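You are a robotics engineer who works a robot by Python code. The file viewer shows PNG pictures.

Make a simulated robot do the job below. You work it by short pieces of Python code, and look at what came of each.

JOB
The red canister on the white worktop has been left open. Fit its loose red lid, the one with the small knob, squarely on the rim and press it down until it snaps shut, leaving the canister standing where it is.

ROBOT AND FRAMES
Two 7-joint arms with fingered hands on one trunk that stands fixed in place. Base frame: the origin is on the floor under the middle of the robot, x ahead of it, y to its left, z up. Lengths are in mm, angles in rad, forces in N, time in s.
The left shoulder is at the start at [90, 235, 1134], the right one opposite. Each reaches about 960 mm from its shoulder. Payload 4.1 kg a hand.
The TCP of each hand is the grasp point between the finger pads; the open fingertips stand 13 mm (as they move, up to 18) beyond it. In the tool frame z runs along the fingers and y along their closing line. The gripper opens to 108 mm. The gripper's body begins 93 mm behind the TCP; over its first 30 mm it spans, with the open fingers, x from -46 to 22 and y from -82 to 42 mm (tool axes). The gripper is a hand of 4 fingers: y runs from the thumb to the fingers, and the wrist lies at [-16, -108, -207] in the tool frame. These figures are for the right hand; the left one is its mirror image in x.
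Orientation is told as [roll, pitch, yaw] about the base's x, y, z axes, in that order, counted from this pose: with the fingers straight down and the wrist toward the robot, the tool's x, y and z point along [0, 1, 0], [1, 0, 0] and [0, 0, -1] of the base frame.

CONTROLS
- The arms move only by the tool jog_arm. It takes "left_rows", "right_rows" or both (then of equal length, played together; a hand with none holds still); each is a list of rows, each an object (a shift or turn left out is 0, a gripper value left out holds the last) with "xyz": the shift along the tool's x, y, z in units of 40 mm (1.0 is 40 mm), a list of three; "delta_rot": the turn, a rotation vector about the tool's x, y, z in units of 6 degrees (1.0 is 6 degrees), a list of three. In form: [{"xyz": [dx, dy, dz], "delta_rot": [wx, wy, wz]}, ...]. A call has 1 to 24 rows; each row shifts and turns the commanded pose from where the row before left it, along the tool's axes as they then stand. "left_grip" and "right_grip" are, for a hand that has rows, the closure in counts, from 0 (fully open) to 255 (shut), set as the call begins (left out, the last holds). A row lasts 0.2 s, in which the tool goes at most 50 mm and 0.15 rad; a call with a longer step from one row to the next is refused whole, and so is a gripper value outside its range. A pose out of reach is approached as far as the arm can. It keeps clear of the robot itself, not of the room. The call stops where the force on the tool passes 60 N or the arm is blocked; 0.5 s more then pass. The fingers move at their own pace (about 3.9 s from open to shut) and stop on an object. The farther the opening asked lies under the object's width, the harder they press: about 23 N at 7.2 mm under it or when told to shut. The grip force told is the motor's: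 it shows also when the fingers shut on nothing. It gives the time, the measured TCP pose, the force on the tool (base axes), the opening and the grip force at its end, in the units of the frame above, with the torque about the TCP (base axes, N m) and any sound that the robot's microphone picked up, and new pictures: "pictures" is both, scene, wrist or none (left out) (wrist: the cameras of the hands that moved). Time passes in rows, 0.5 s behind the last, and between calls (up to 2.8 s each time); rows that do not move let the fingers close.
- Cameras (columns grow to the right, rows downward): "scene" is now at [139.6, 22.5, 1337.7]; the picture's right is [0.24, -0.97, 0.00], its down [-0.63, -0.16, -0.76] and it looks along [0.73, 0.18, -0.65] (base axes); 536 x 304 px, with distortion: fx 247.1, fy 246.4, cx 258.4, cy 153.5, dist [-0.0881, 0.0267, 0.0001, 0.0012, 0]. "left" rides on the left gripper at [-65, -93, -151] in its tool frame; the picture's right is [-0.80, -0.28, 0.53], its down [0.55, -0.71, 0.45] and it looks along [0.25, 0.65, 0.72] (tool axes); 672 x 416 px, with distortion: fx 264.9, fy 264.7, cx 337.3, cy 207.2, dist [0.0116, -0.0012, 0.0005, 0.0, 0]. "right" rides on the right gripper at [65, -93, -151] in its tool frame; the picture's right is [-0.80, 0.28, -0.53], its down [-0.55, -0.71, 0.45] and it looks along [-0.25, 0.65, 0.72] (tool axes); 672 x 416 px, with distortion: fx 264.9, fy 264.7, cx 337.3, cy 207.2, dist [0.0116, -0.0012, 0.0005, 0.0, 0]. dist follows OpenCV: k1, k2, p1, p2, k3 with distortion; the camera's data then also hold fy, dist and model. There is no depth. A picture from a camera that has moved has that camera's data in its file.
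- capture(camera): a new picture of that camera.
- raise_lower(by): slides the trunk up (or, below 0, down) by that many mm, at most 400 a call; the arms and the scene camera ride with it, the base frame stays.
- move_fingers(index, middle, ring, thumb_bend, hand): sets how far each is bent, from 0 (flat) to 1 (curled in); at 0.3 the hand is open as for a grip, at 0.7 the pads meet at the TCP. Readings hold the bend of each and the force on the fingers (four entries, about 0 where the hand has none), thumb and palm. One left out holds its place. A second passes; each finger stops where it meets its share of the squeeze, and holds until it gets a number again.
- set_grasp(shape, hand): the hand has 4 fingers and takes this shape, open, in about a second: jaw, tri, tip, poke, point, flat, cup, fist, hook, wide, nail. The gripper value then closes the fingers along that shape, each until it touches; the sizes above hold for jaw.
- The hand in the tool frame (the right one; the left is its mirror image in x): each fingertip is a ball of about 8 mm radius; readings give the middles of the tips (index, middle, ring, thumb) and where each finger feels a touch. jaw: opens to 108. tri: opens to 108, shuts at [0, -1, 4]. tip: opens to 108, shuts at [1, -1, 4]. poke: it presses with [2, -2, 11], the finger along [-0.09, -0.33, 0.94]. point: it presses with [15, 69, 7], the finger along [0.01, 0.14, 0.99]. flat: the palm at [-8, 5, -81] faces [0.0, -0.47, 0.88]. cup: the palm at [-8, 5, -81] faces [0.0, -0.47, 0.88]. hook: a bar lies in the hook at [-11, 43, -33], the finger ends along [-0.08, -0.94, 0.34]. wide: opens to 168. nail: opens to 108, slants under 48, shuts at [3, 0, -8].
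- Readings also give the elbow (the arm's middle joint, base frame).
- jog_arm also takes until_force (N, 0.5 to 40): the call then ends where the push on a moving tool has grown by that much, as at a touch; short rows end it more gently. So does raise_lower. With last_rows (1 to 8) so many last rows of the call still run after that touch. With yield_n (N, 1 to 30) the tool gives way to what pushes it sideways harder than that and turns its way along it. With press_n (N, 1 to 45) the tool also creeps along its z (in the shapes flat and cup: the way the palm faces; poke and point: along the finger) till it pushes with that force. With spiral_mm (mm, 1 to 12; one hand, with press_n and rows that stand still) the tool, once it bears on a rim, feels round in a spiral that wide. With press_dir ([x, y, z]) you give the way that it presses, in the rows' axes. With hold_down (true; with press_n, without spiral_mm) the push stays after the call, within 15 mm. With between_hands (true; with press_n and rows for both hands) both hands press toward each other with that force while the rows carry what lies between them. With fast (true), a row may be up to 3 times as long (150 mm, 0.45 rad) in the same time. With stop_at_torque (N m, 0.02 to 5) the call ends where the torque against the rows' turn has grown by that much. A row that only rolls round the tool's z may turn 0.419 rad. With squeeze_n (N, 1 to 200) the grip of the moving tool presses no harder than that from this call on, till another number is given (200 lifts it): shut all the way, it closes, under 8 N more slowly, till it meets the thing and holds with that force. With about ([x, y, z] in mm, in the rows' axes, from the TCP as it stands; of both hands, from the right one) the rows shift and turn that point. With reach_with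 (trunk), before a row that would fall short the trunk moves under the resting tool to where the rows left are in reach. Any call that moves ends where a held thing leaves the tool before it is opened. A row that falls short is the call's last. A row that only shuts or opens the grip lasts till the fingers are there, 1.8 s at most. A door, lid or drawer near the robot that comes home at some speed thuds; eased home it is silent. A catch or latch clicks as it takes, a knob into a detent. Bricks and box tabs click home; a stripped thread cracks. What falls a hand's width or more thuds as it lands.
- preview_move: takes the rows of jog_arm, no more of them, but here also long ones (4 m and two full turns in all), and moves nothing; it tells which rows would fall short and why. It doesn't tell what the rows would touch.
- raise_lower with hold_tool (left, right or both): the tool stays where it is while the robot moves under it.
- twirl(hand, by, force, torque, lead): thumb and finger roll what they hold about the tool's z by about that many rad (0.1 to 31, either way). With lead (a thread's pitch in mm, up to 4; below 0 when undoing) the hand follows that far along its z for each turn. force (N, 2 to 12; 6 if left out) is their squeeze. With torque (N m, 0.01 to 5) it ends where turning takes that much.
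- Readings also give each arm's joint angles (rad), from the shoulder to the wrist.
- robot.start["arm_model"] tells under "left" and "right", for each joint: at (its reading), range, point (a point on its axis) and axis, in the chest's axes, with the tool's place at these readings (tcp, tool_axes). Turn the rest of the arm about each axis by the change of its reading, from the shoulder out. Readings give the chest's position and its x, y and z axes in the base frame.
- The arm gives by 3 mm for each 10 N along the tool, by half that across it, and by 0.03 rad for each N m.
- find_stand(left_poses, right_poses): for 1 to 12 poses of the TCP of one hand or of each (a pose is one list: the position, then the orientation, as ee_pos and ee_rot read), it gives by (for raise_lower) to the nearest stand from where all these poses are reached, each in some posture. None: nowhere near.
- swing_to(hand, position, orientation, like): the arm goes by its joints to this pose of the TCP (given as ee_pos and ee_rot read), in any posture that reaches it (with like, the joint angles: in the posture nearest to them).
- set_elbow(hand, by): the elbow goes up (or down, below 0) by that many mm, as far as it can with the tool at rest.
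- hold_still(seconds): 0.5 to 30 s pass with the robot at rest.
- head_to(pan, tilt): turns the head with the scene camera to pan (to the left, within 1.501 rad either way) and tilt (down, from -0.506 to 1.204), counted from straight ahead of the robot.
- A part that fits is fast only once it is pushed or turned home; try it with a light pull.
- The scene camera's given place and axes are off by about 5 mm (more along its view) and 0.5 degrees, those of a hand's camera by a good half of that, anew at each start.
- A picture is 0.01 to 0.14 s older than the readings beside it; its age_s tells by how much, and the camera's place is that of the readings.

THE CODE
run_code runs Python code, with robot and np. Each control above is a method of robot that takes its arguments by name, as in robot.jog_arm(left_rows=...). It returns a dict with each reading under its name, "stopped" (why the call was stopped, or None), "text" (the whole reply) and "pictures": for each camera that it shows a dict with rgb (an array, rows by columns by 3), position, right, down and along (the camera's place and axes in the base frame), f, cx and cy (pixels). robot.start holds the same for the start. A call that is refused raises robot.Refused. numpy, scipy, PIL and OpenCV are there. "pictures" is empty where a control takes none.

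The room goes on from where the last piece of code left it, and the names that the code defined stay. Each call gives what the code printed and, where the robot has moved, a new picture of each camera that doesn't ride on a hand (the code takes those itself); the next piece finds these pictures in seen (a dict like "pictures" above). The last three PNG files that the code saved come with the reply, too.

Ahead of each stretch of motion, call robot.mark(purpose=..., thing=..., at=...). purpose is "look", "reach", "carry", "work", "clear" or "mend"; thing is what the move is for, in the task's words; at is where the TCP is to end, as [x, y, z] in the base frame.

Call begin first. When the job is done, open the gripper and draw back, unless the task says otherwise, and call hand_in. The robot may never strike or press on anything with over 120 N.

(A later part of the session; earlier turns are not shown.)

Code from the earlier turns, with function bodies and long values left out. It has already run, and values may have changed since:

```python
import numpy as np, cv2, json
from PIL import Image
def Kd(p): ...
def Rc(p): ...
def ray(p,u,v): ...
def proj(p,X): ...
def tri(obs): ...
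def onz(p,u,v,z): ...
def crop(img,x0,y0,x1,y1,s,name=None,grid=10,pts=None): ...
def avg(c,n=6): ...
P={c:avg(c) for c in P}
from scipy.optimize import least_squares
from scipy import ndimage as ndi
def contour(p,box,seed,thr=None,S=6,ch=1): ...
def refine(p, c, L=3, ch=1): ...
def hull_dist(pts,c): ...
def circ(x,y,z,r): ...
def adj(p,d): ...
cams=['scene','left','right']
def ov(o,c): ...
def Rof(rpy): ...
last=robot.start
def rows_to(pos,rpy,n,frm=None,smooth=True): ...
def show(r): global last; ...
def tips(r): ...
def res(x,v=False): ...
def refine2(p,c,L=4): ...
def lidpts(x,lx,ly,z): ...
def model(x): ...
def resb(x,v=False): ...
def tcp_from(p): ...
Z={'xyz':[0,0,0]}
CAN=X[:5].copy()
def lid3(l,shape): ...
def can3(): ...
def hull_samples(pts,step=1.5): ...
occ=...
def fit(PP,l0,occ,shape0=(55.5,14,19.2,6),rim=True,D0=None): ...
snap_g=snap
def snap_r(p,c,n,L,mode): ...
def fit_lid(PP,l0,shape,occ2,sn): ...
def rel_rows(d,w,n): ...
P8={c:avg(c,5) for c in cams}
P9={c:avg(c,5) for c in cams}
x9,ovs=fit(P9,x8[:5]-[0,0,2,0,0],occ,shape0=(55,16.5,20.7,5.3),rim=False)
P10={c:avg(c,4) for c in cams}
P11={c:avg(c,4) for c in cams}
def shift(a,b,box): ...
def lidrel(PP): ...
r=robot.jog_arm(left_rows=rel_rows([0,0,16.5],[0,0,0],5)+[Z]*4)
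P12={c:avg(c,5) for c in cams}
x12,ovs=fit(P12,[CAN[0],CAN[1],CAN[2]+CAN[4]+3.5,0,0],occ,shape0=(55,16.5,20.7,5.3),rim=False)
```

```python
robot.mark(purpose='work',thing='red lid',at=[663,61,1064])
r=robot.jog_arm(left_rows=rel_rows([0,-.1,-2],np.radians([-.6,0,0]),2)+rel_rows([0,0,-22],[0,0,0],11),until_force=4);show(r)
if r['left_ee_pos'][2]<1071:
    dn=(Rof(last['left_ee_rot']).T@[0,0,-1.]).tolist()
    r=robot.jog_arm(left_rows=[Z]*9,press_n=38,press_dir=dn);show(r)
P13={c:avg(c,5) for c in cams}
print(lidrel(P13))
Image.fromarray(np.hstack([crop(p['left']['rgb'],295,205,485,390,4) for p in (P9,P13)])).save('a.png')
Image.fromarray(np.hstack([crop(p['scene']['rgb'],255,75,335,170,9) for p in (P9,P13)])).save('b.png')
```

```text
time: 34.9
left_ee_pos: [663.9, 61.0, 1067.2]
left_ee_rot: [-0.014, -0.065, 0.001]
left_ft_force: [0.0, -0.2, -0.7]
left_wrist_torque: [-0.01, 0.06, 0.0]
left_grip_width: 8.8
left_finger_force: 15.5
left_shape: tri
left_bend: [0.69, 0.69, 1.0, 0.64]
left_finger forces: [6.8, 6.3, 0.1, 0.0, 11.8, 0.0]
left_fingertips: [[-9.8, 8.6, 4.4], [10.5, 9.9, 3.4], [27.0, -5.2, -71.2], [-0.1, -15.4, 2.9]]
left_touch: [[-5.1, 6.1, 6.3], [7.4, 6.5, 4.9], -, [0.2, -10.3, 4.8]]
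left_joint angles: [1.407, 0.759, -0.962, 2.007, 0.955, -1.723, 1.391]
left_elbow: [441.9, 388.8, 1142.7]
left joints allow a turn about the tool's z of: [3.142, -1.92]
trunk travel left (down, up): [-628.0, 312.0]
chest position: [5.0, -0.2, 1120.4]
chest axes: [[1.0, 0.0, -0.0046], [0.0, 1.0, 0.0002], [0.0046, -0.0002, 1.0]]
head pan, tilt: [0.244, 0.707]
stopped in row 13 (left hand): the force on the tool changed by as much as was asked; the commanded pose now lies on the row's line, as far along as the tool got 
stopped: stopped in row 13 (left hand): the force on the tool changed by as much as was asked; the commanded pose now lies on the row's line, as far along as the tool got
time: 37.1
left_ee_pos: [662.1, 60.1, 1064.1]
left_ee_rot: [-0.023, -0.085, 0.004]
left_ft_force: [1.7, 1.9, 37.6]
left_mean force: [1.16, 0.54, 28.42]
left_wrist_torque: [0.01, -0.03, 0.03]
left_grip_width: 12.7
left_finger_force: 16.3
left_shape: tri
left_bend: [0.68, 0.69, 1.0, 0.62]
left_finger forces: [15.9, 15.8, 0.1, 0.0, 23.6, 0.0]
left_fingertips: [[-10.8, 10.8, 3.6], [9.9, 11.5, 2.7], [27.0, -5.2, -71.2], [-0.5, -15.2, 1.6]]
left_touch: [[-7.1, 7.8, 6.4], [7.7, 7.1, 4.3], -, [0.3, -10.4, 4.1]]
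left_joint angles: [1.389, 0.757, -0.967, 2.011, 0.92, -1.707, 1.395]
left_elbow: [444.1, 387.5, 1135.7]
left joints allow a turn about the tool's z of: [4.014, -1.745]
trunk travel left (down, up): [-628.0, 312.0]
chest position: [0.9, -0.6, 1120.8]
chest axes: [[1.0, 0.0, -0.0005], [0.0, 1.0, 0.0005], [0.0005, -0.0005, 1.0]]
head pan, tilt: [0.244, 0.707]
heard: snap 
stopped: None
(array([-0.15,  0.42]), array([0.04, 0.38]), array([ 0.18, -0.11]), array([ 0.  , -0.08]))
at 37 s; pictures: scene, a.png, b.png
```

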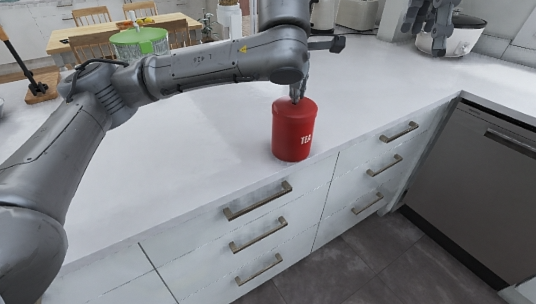

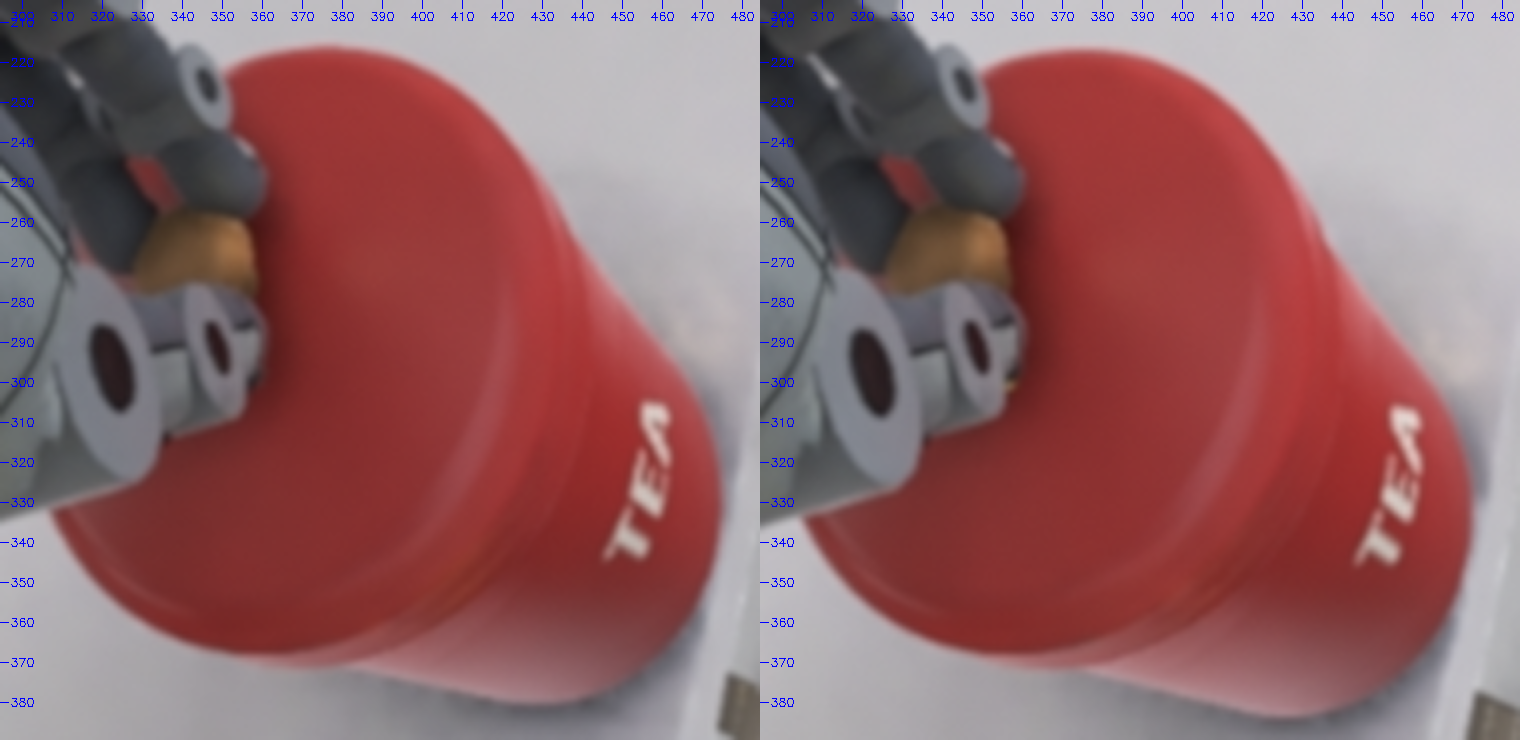

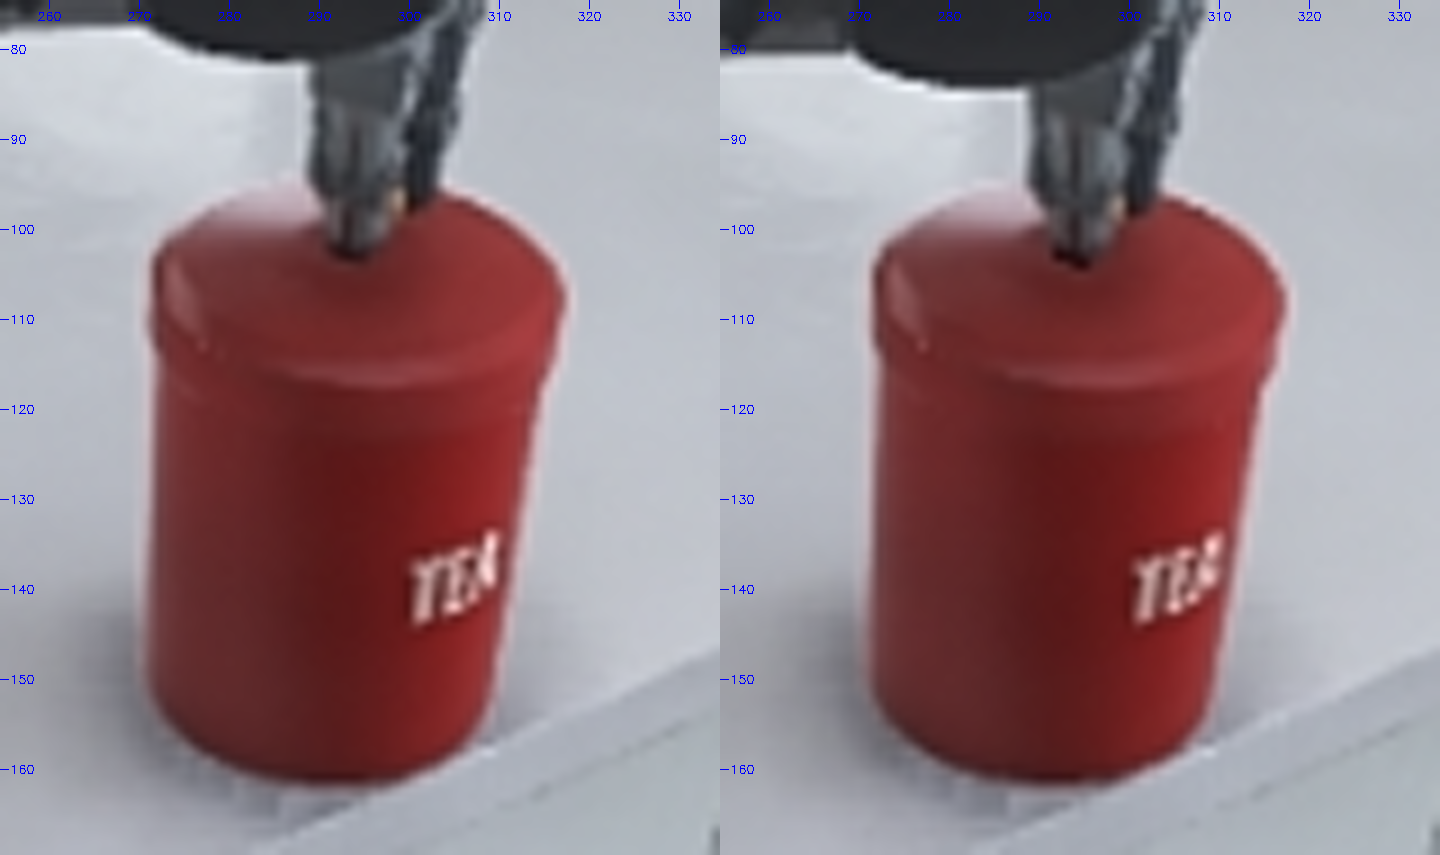

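```python
robot.mark(purpose='work',thing='red lid',at=[663,61,1067])
r=robot.jog_arm(left_rows=rel_rows([0,0,19],[0,0,0],6)+[Z]*5);show(r)
P14={c:avg(c,5) for c in cams}
print(lidrel(P14))
```

```text
time: 39.9
left_ee_pos: [663.4, 60.7, 1065.1]
left_ee_rot: [-0.016, -0.065, 0.003]
left_ft_force: [0.1, -0.2, 5.4]
left_mean force: [-0.4, -0.19, 5.25]
left_wrist_torque: [-0.01, 0.04, -0.04]
left_grip_width: 10.1
left_finger_force: 15.7
left_shape: tri
left_bend: [0.68, 0.69, 1.0, 0.63]
left_finger forces: [9.0, 9.0, 0.0, 0.0, 14.2, 0.1]
left_fingertips: [[-10.2, 8.9, 5.6], [8.9, 9.5, 3.4], [27.0, -5.2, -71.2], [-0.5, -15.2, 1.6]]
left_touch: [[-5.5, 6.5, 6.2], [8.4, 7.6, 5.7], -, [-0.5, -9.9, 4.6]]
left_joint angles: [1.398, 0.754, -0.956, 2.005, 0.946, -1.724, 1.386]
left_elbow: [446.3, 385.1, 1140.4]
left joints allow a turn about the tool's z of: [3.84, -1.92]
trunk travel left (down, up): [-628.0, 312.0]
chest position: [4.6, -1.5, 1121.2]
chest axes: [[1.0, 0.0, -0.0038], [0.0, 1.0, 0.0004], [0.0038, -0.0004, 1.0]]
head pan, tilt: [0.244, 0.707] 
stopped: None
(array([0.02, 0.06]), array([-0.1 , -0.03]), array([ 0.13, -0.02]), array([-0.04,  0.1 ]))
at 40 s; pictures: scene
```

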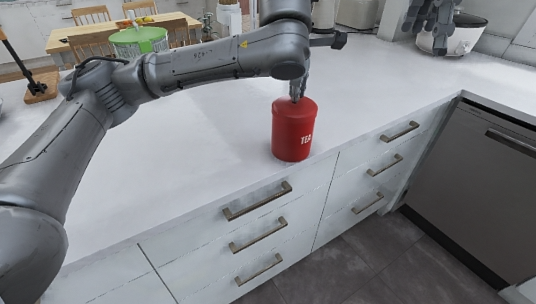

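```python
step=3.2
for i in range(4):
    r=robot.jog_arm(left_rows=rel_rows([0,0,step],[0,0,0],3 if i==0 else 1)+[Z]*6);last=r
    fz=r['left_mean force'][2];heard=[l for l in r['text'].split('\n') if 'heard' in l]
    PP={'scene':avg('scene',5)}
    print(step,r['left_ee_pos'],r['left_mean force'],heard,lidrel(PP))
    if heard or fz<-1.3: break
    step=float(np.clip((fz+1.6)*.55,.4,1.2))
```

```text
3.2 [663.7, 60.5, 1065.5] [-0.9, 0.52, 2.12] [] (array([-0.07,  0.01]), array([-0.16, -0.07]), array([ 0.28, -0.08]), array([-0.02,  0.12]))
1.2 [663.9, 60.5, 1067.1] [-0.37, -0.69, -0.97] [] (array([-0.07, -0.19]), array([-0.24, -0.22]), array([ 0.24, -0.17]), array([-0.04,  0.14]))
0.4 [663.9, 60.5, 1067.0] [-0.11, -0.22, -1.32] [] (array([-0.06, -0.19]), array([-0.22, -0.22]), array([ 0.23, -0.17]), array([-0.05,  0.14]))
at 46 s; pictures: scene
```

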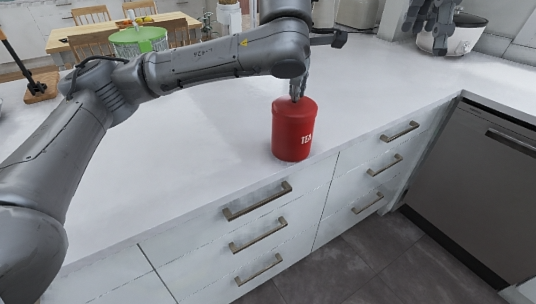

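```python
robot.mark(purpose='clear',thing='red lid',at=[600,230,1200])
r=robot.jog_arm(left_rows=rel_rows([0,0,-2],[0,0,0],2)+[Z],squeeze_n=3);show(r)
r=robot.jog_arm(left_rows=[Z],left_grip=150);show(r)
P15={c:avg(c,5) for c in cams}
print(lidrel(P15))
Image.fromarray(np.hstack([crop(p['left']['rgb'],295,205,485,390,4) for p in (P14,P15)])).save('a.png')
```

```text
time: 47.0
left_ee_pos: [664.0, 60.7, 1067.0]
left_ee_rot: [-0.014, -0.064, 0.004]
left_ft_force: [0.3, 2.0, 4.0]
left_wrist_torque: [-0.01, 0.02, 0.04]
left_grip_width: 9.4
left_finger_force: 3.4
left_shape: tri
left_bend: [0.67, 0.67, 1.0, 0.64]
left_finger forces: [4.1, 5.3, 0.0, 0.0, 4.7, 0.0]
left_fingertips: [[-9.8, 9.9, 5.3], [9.0, 11.2, 3.7], [26.6, -6.0, -68.9], [0.5, -16.6, 3.2]]
left_touch: [[-6.5, 7.2, 6.9], [6.3, 6.7, 6.5], -, [0.5, -10.0, 5.2]]
left_joint angles: [1.401, 0.752, -0.955, 2.002, 0.949, -1.728, 1.384]
left_elbow: [445.4, 384.9, 1142.2]
left joints allow a turn about the tool's z of: [3.84, -1.92]
trunk travel left (down, up): [-628.0, 312.0]
chest position: [4.4, -0.0, 1119.8]
chest axes: [[1.0, 0.0001, -0.004], [-0.0001, 1.0, 0.0002], [0.004, -0.0002, 1.0]]
head pan, tilt: [0.244, 0.707] 
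stopped: None
time: 49.2
left_ee_pos: [663.9, 59.4, 1066.2]
left_ee_rot: [-0.014, -0.063, 0.003]
left_ft_force: [0.8, 0.3, -0.9]
left_mean force: [0.19, -0.2, 0.4]
left_wrist_torque: [0.03, -0.03, 0.0]
left_grip_width: 44.1
left_finger_force: 0.1
left_shape: tri
left_bend: [0.54, 0.53, 0.95, 0.54]
left_finger forces: [0.0, 0.0, 0.0, 0.0, 0.0, 0.1]
left_fingertips: [[-9.1, 30.0, 3.6], [9.6, 30.2, 3.4], [26.5, -8.3, -59.8], [2.1, -31.2, 3.4]]
left_joint angles: [1.401, 0.752, -0.955, 2.002, 0.949, -1.728, 1.384]
left_elbow: [445.4, 384.9, 1142.2]
left joints allow a turn about the tool's z of: [3.142, -1.92]
trunk travel left (down, up): [-628.0, 312.0]
chest position: [4.9, -0.1, 1119.7]
chest axes: [[1.0, 0.0, -0.0045], [0.0, 1.0, 0.0003], [0.0045, -0.0003, 1.0]]
head pan, tilt: [0.244, 0.707] 
stopped: None
(array([ 0.01, -0.2 ]), array([-0.27, -0.05]), array([ 0.16, -0.1 ]), array([-0.03,  0.14]))
at 49 s; pictures: scene, a.png
```

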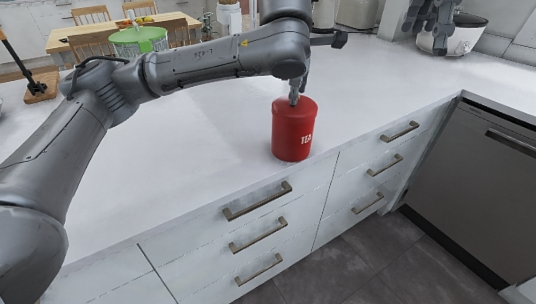

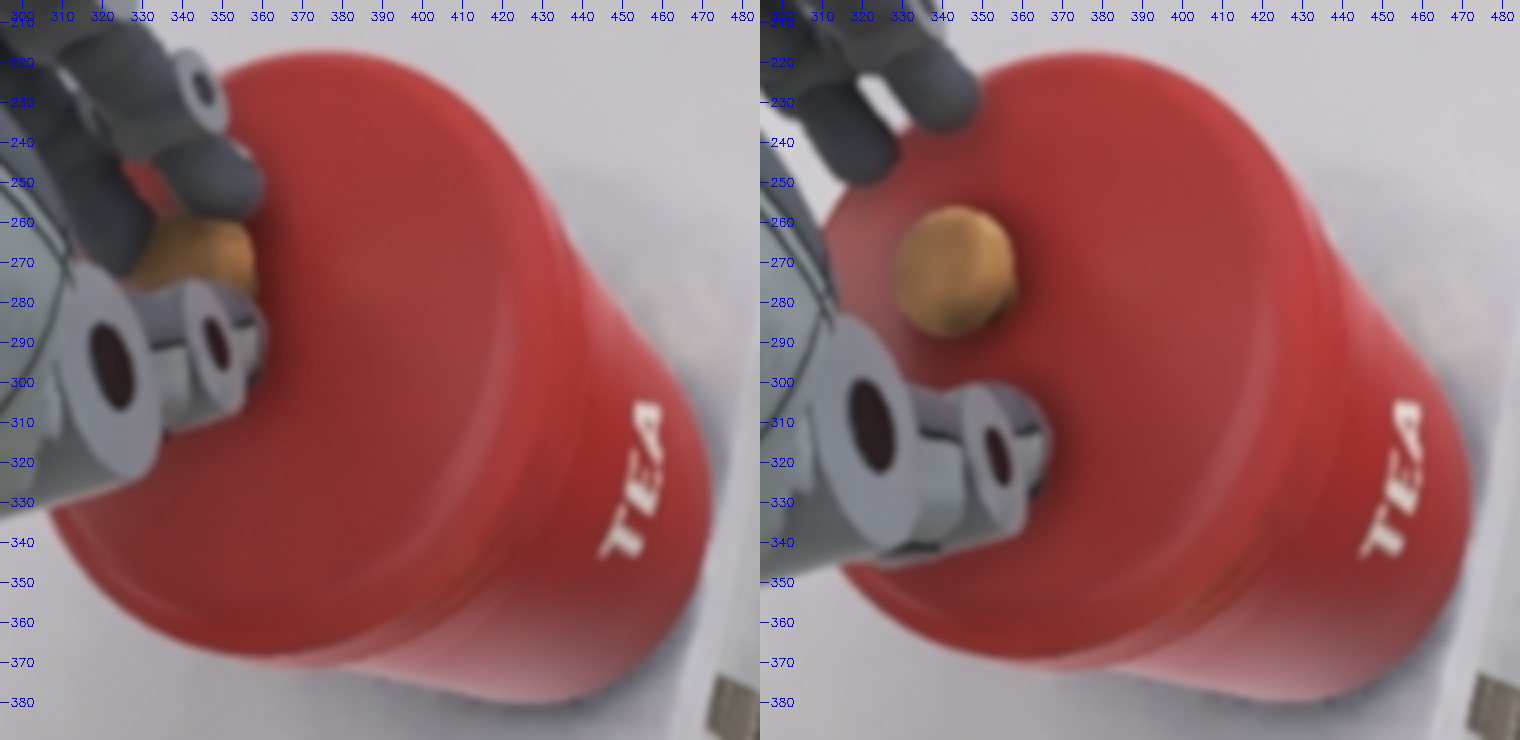

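```python
p0=np.array(last['left_ee_pos']);p3=np.array([600,230,1200.]);p1=p0+[0,0,110];p2=p3+[30,-80,-5]
t=np.linspace(0,1,13);t=.35*t+.65*(3*t**2-2*t**3)
B=((1-t)**3)[:,None]*p0+(3*(1-t)**2*t)[:,None]*p1+(3*(1-t)*t**2)[:,None]*p2+(t**3)[:,None]*p3
R=Rof(last['left_ee_rot'])
r=robot.jog_arm(left_rows=[{'xyz':(R.T@e/40).tolist()} for e in np.diff(B,axis=0)],left_grip=0);show(r)
P16={c:avg(c,5) for c in cams}
occ2={'scene':lambda c:(c[:,1]<99)&(c[:,0]<304),'right':lambda c:np.zeros(len(c),bool),'left':lambda c:(c[:,0]>665)|(c[:,1]>410)}
snap=snap_g;x16,ovs=fit(P16,x9[:5],occ2,shape0=(55,16.5,20.7,5.3),rim=False)
print(shift(P['scene'],P16['scene'],(266,130,315,166)),shift(P['scene'],P16['scene'],(215,172,345,230)))
Image.fromarray(P16['left']['rgb']).resize((1344,832),Image.BICUBIC).save('a.png')
Image.fromarray(np.hstack([crop(p['scene']['rgb'],255,75,335,170,9) for p in (P,P16)])).save('b.png')
Image.fromarray(np.hstack([crop(p['right']['rgb'],90,120,225,260,5) for p in (P,P16)])).save('c.png')
```

```text
time: 52.7
left_ee_pos: [601.7, 231.3, 1199.2]
left_ee_rot: [-0.014, -0.063, 0.003]
left_ft_force: [-0.4, -0.2, 0.2]
left_wrist_torque: [0.01, -0.02, -0.02]
left_grip_width: 104.2
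left_finger_force: 0.0
left_shape: tri
left_bend: [0.3, 0.3, 0.95, 0.33]
left_finger forces: [0.0, 0.0, 0.1, 0.0, 0.0, 0.0]
left_fingertips: [[-9.6, 60.8, 4.5], [9.6, 62.3, 3.6], [26.5, -8.3, -59.8], [7.4, -60.9, 1.7]]
left_joint angles: [1.452, 1.204, -0.684, 2.128, 1.356, -1.747, 1.176]
left_elbow: [346.8, 510.6, 1218.6]
left joints allow a turn about the tool's z of: [2.618, -2.618]
trunk travel left (down, up): [-628.0, 312.0]
chest position: [4.6, 1.5, 1120.9]
chest axes: [[1.0, 0.0, -0.0041], [0.0, 1.0, -0.0004], [0.0041, 0.0004, 1.0]]
head pan, tilt: [0.244, 0.707] 
stopped: None
lid - rim [  0.8    0.48 -14.24] tilt deg [-0.09 -0.25] shape [55.  16.8 21.   5.1] sd [0.4  0.21 1.22] [0.42 0.49] cost 45.33300337848234 518
[[-3.882  -3.7794  1.0747  0.0007  0.0009  0.0022]
 [ 1.8479  2.3499  1.6074 -0.0065 -0.0083 -0.001 ]
 [-2.3402 -1.0441  3.8841  0.0018  0.0036  0.0005]]
[-0.07522834 -0.22795922] [-0.18021705 -0.03141092]
at 53 s; pictures: scene, a.png, b.png, c.png
```

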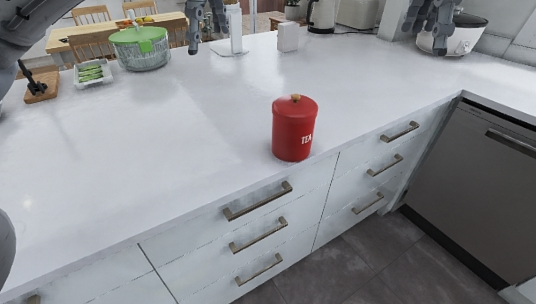

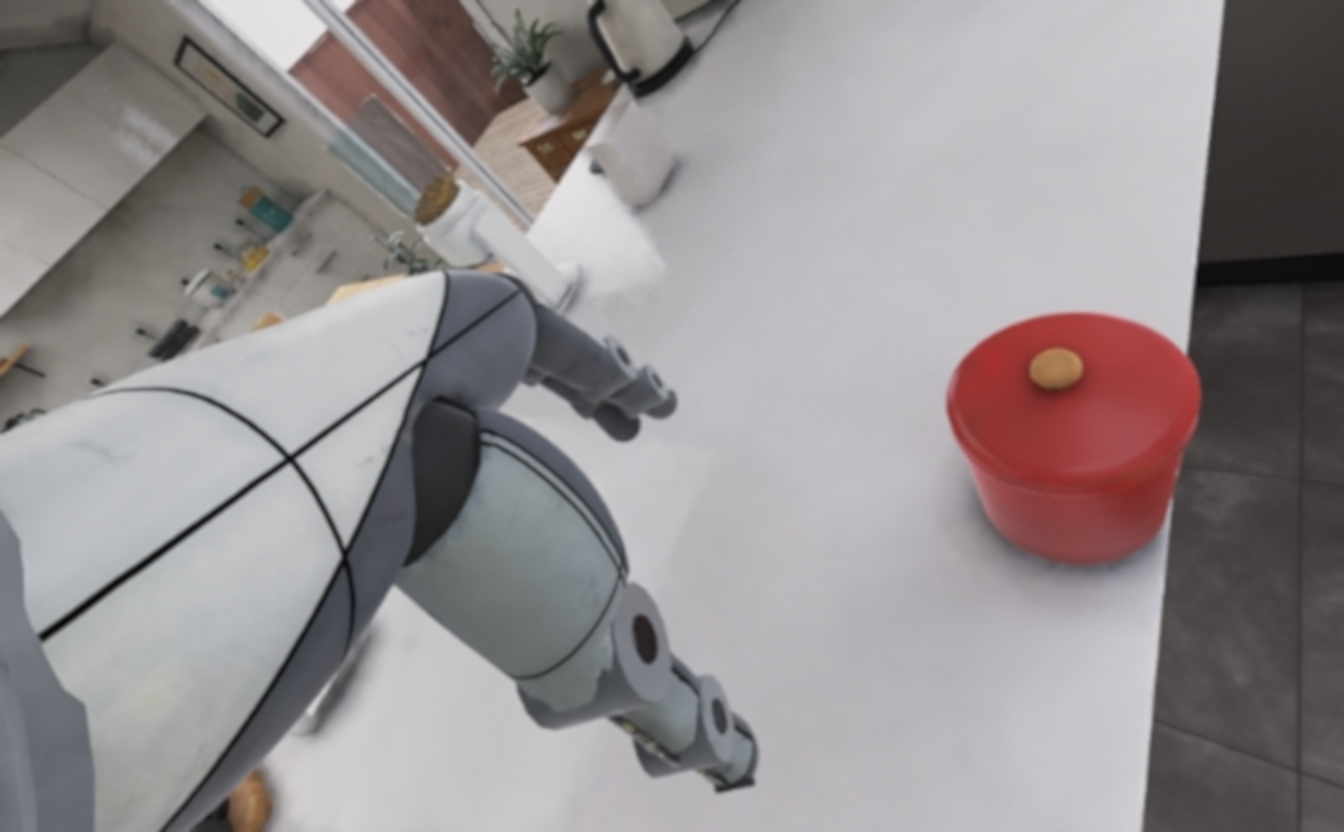

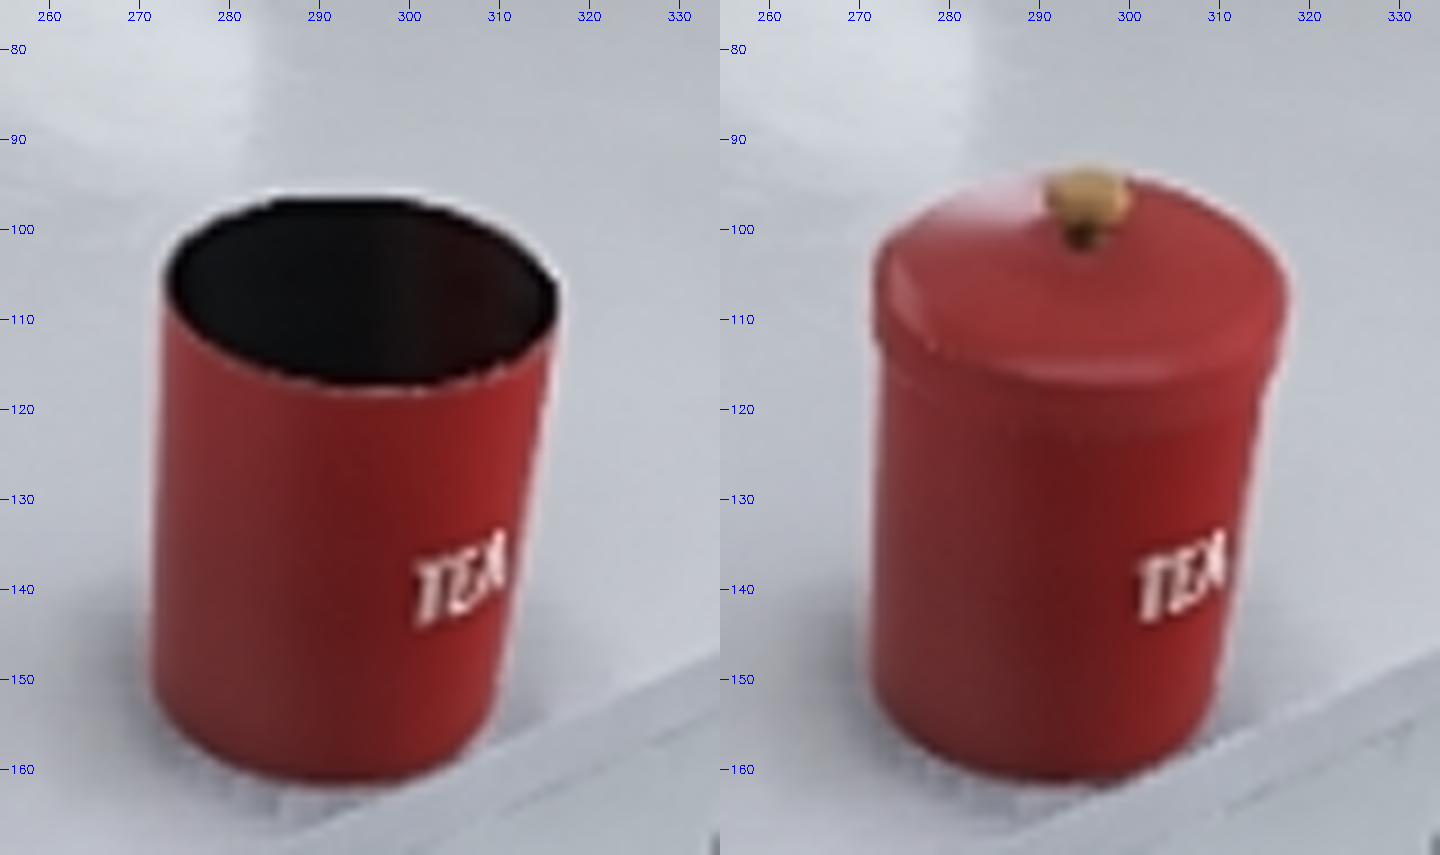

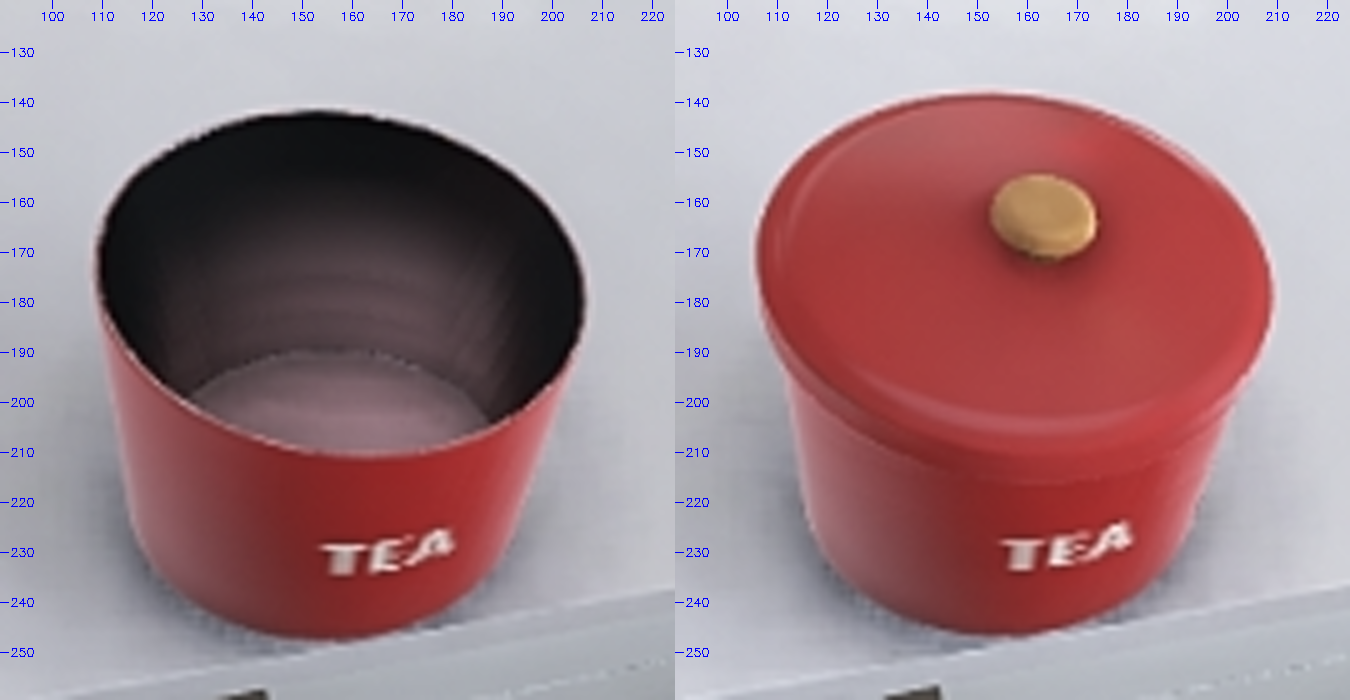

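Request:
hand_in()

```text
Handed in.
```

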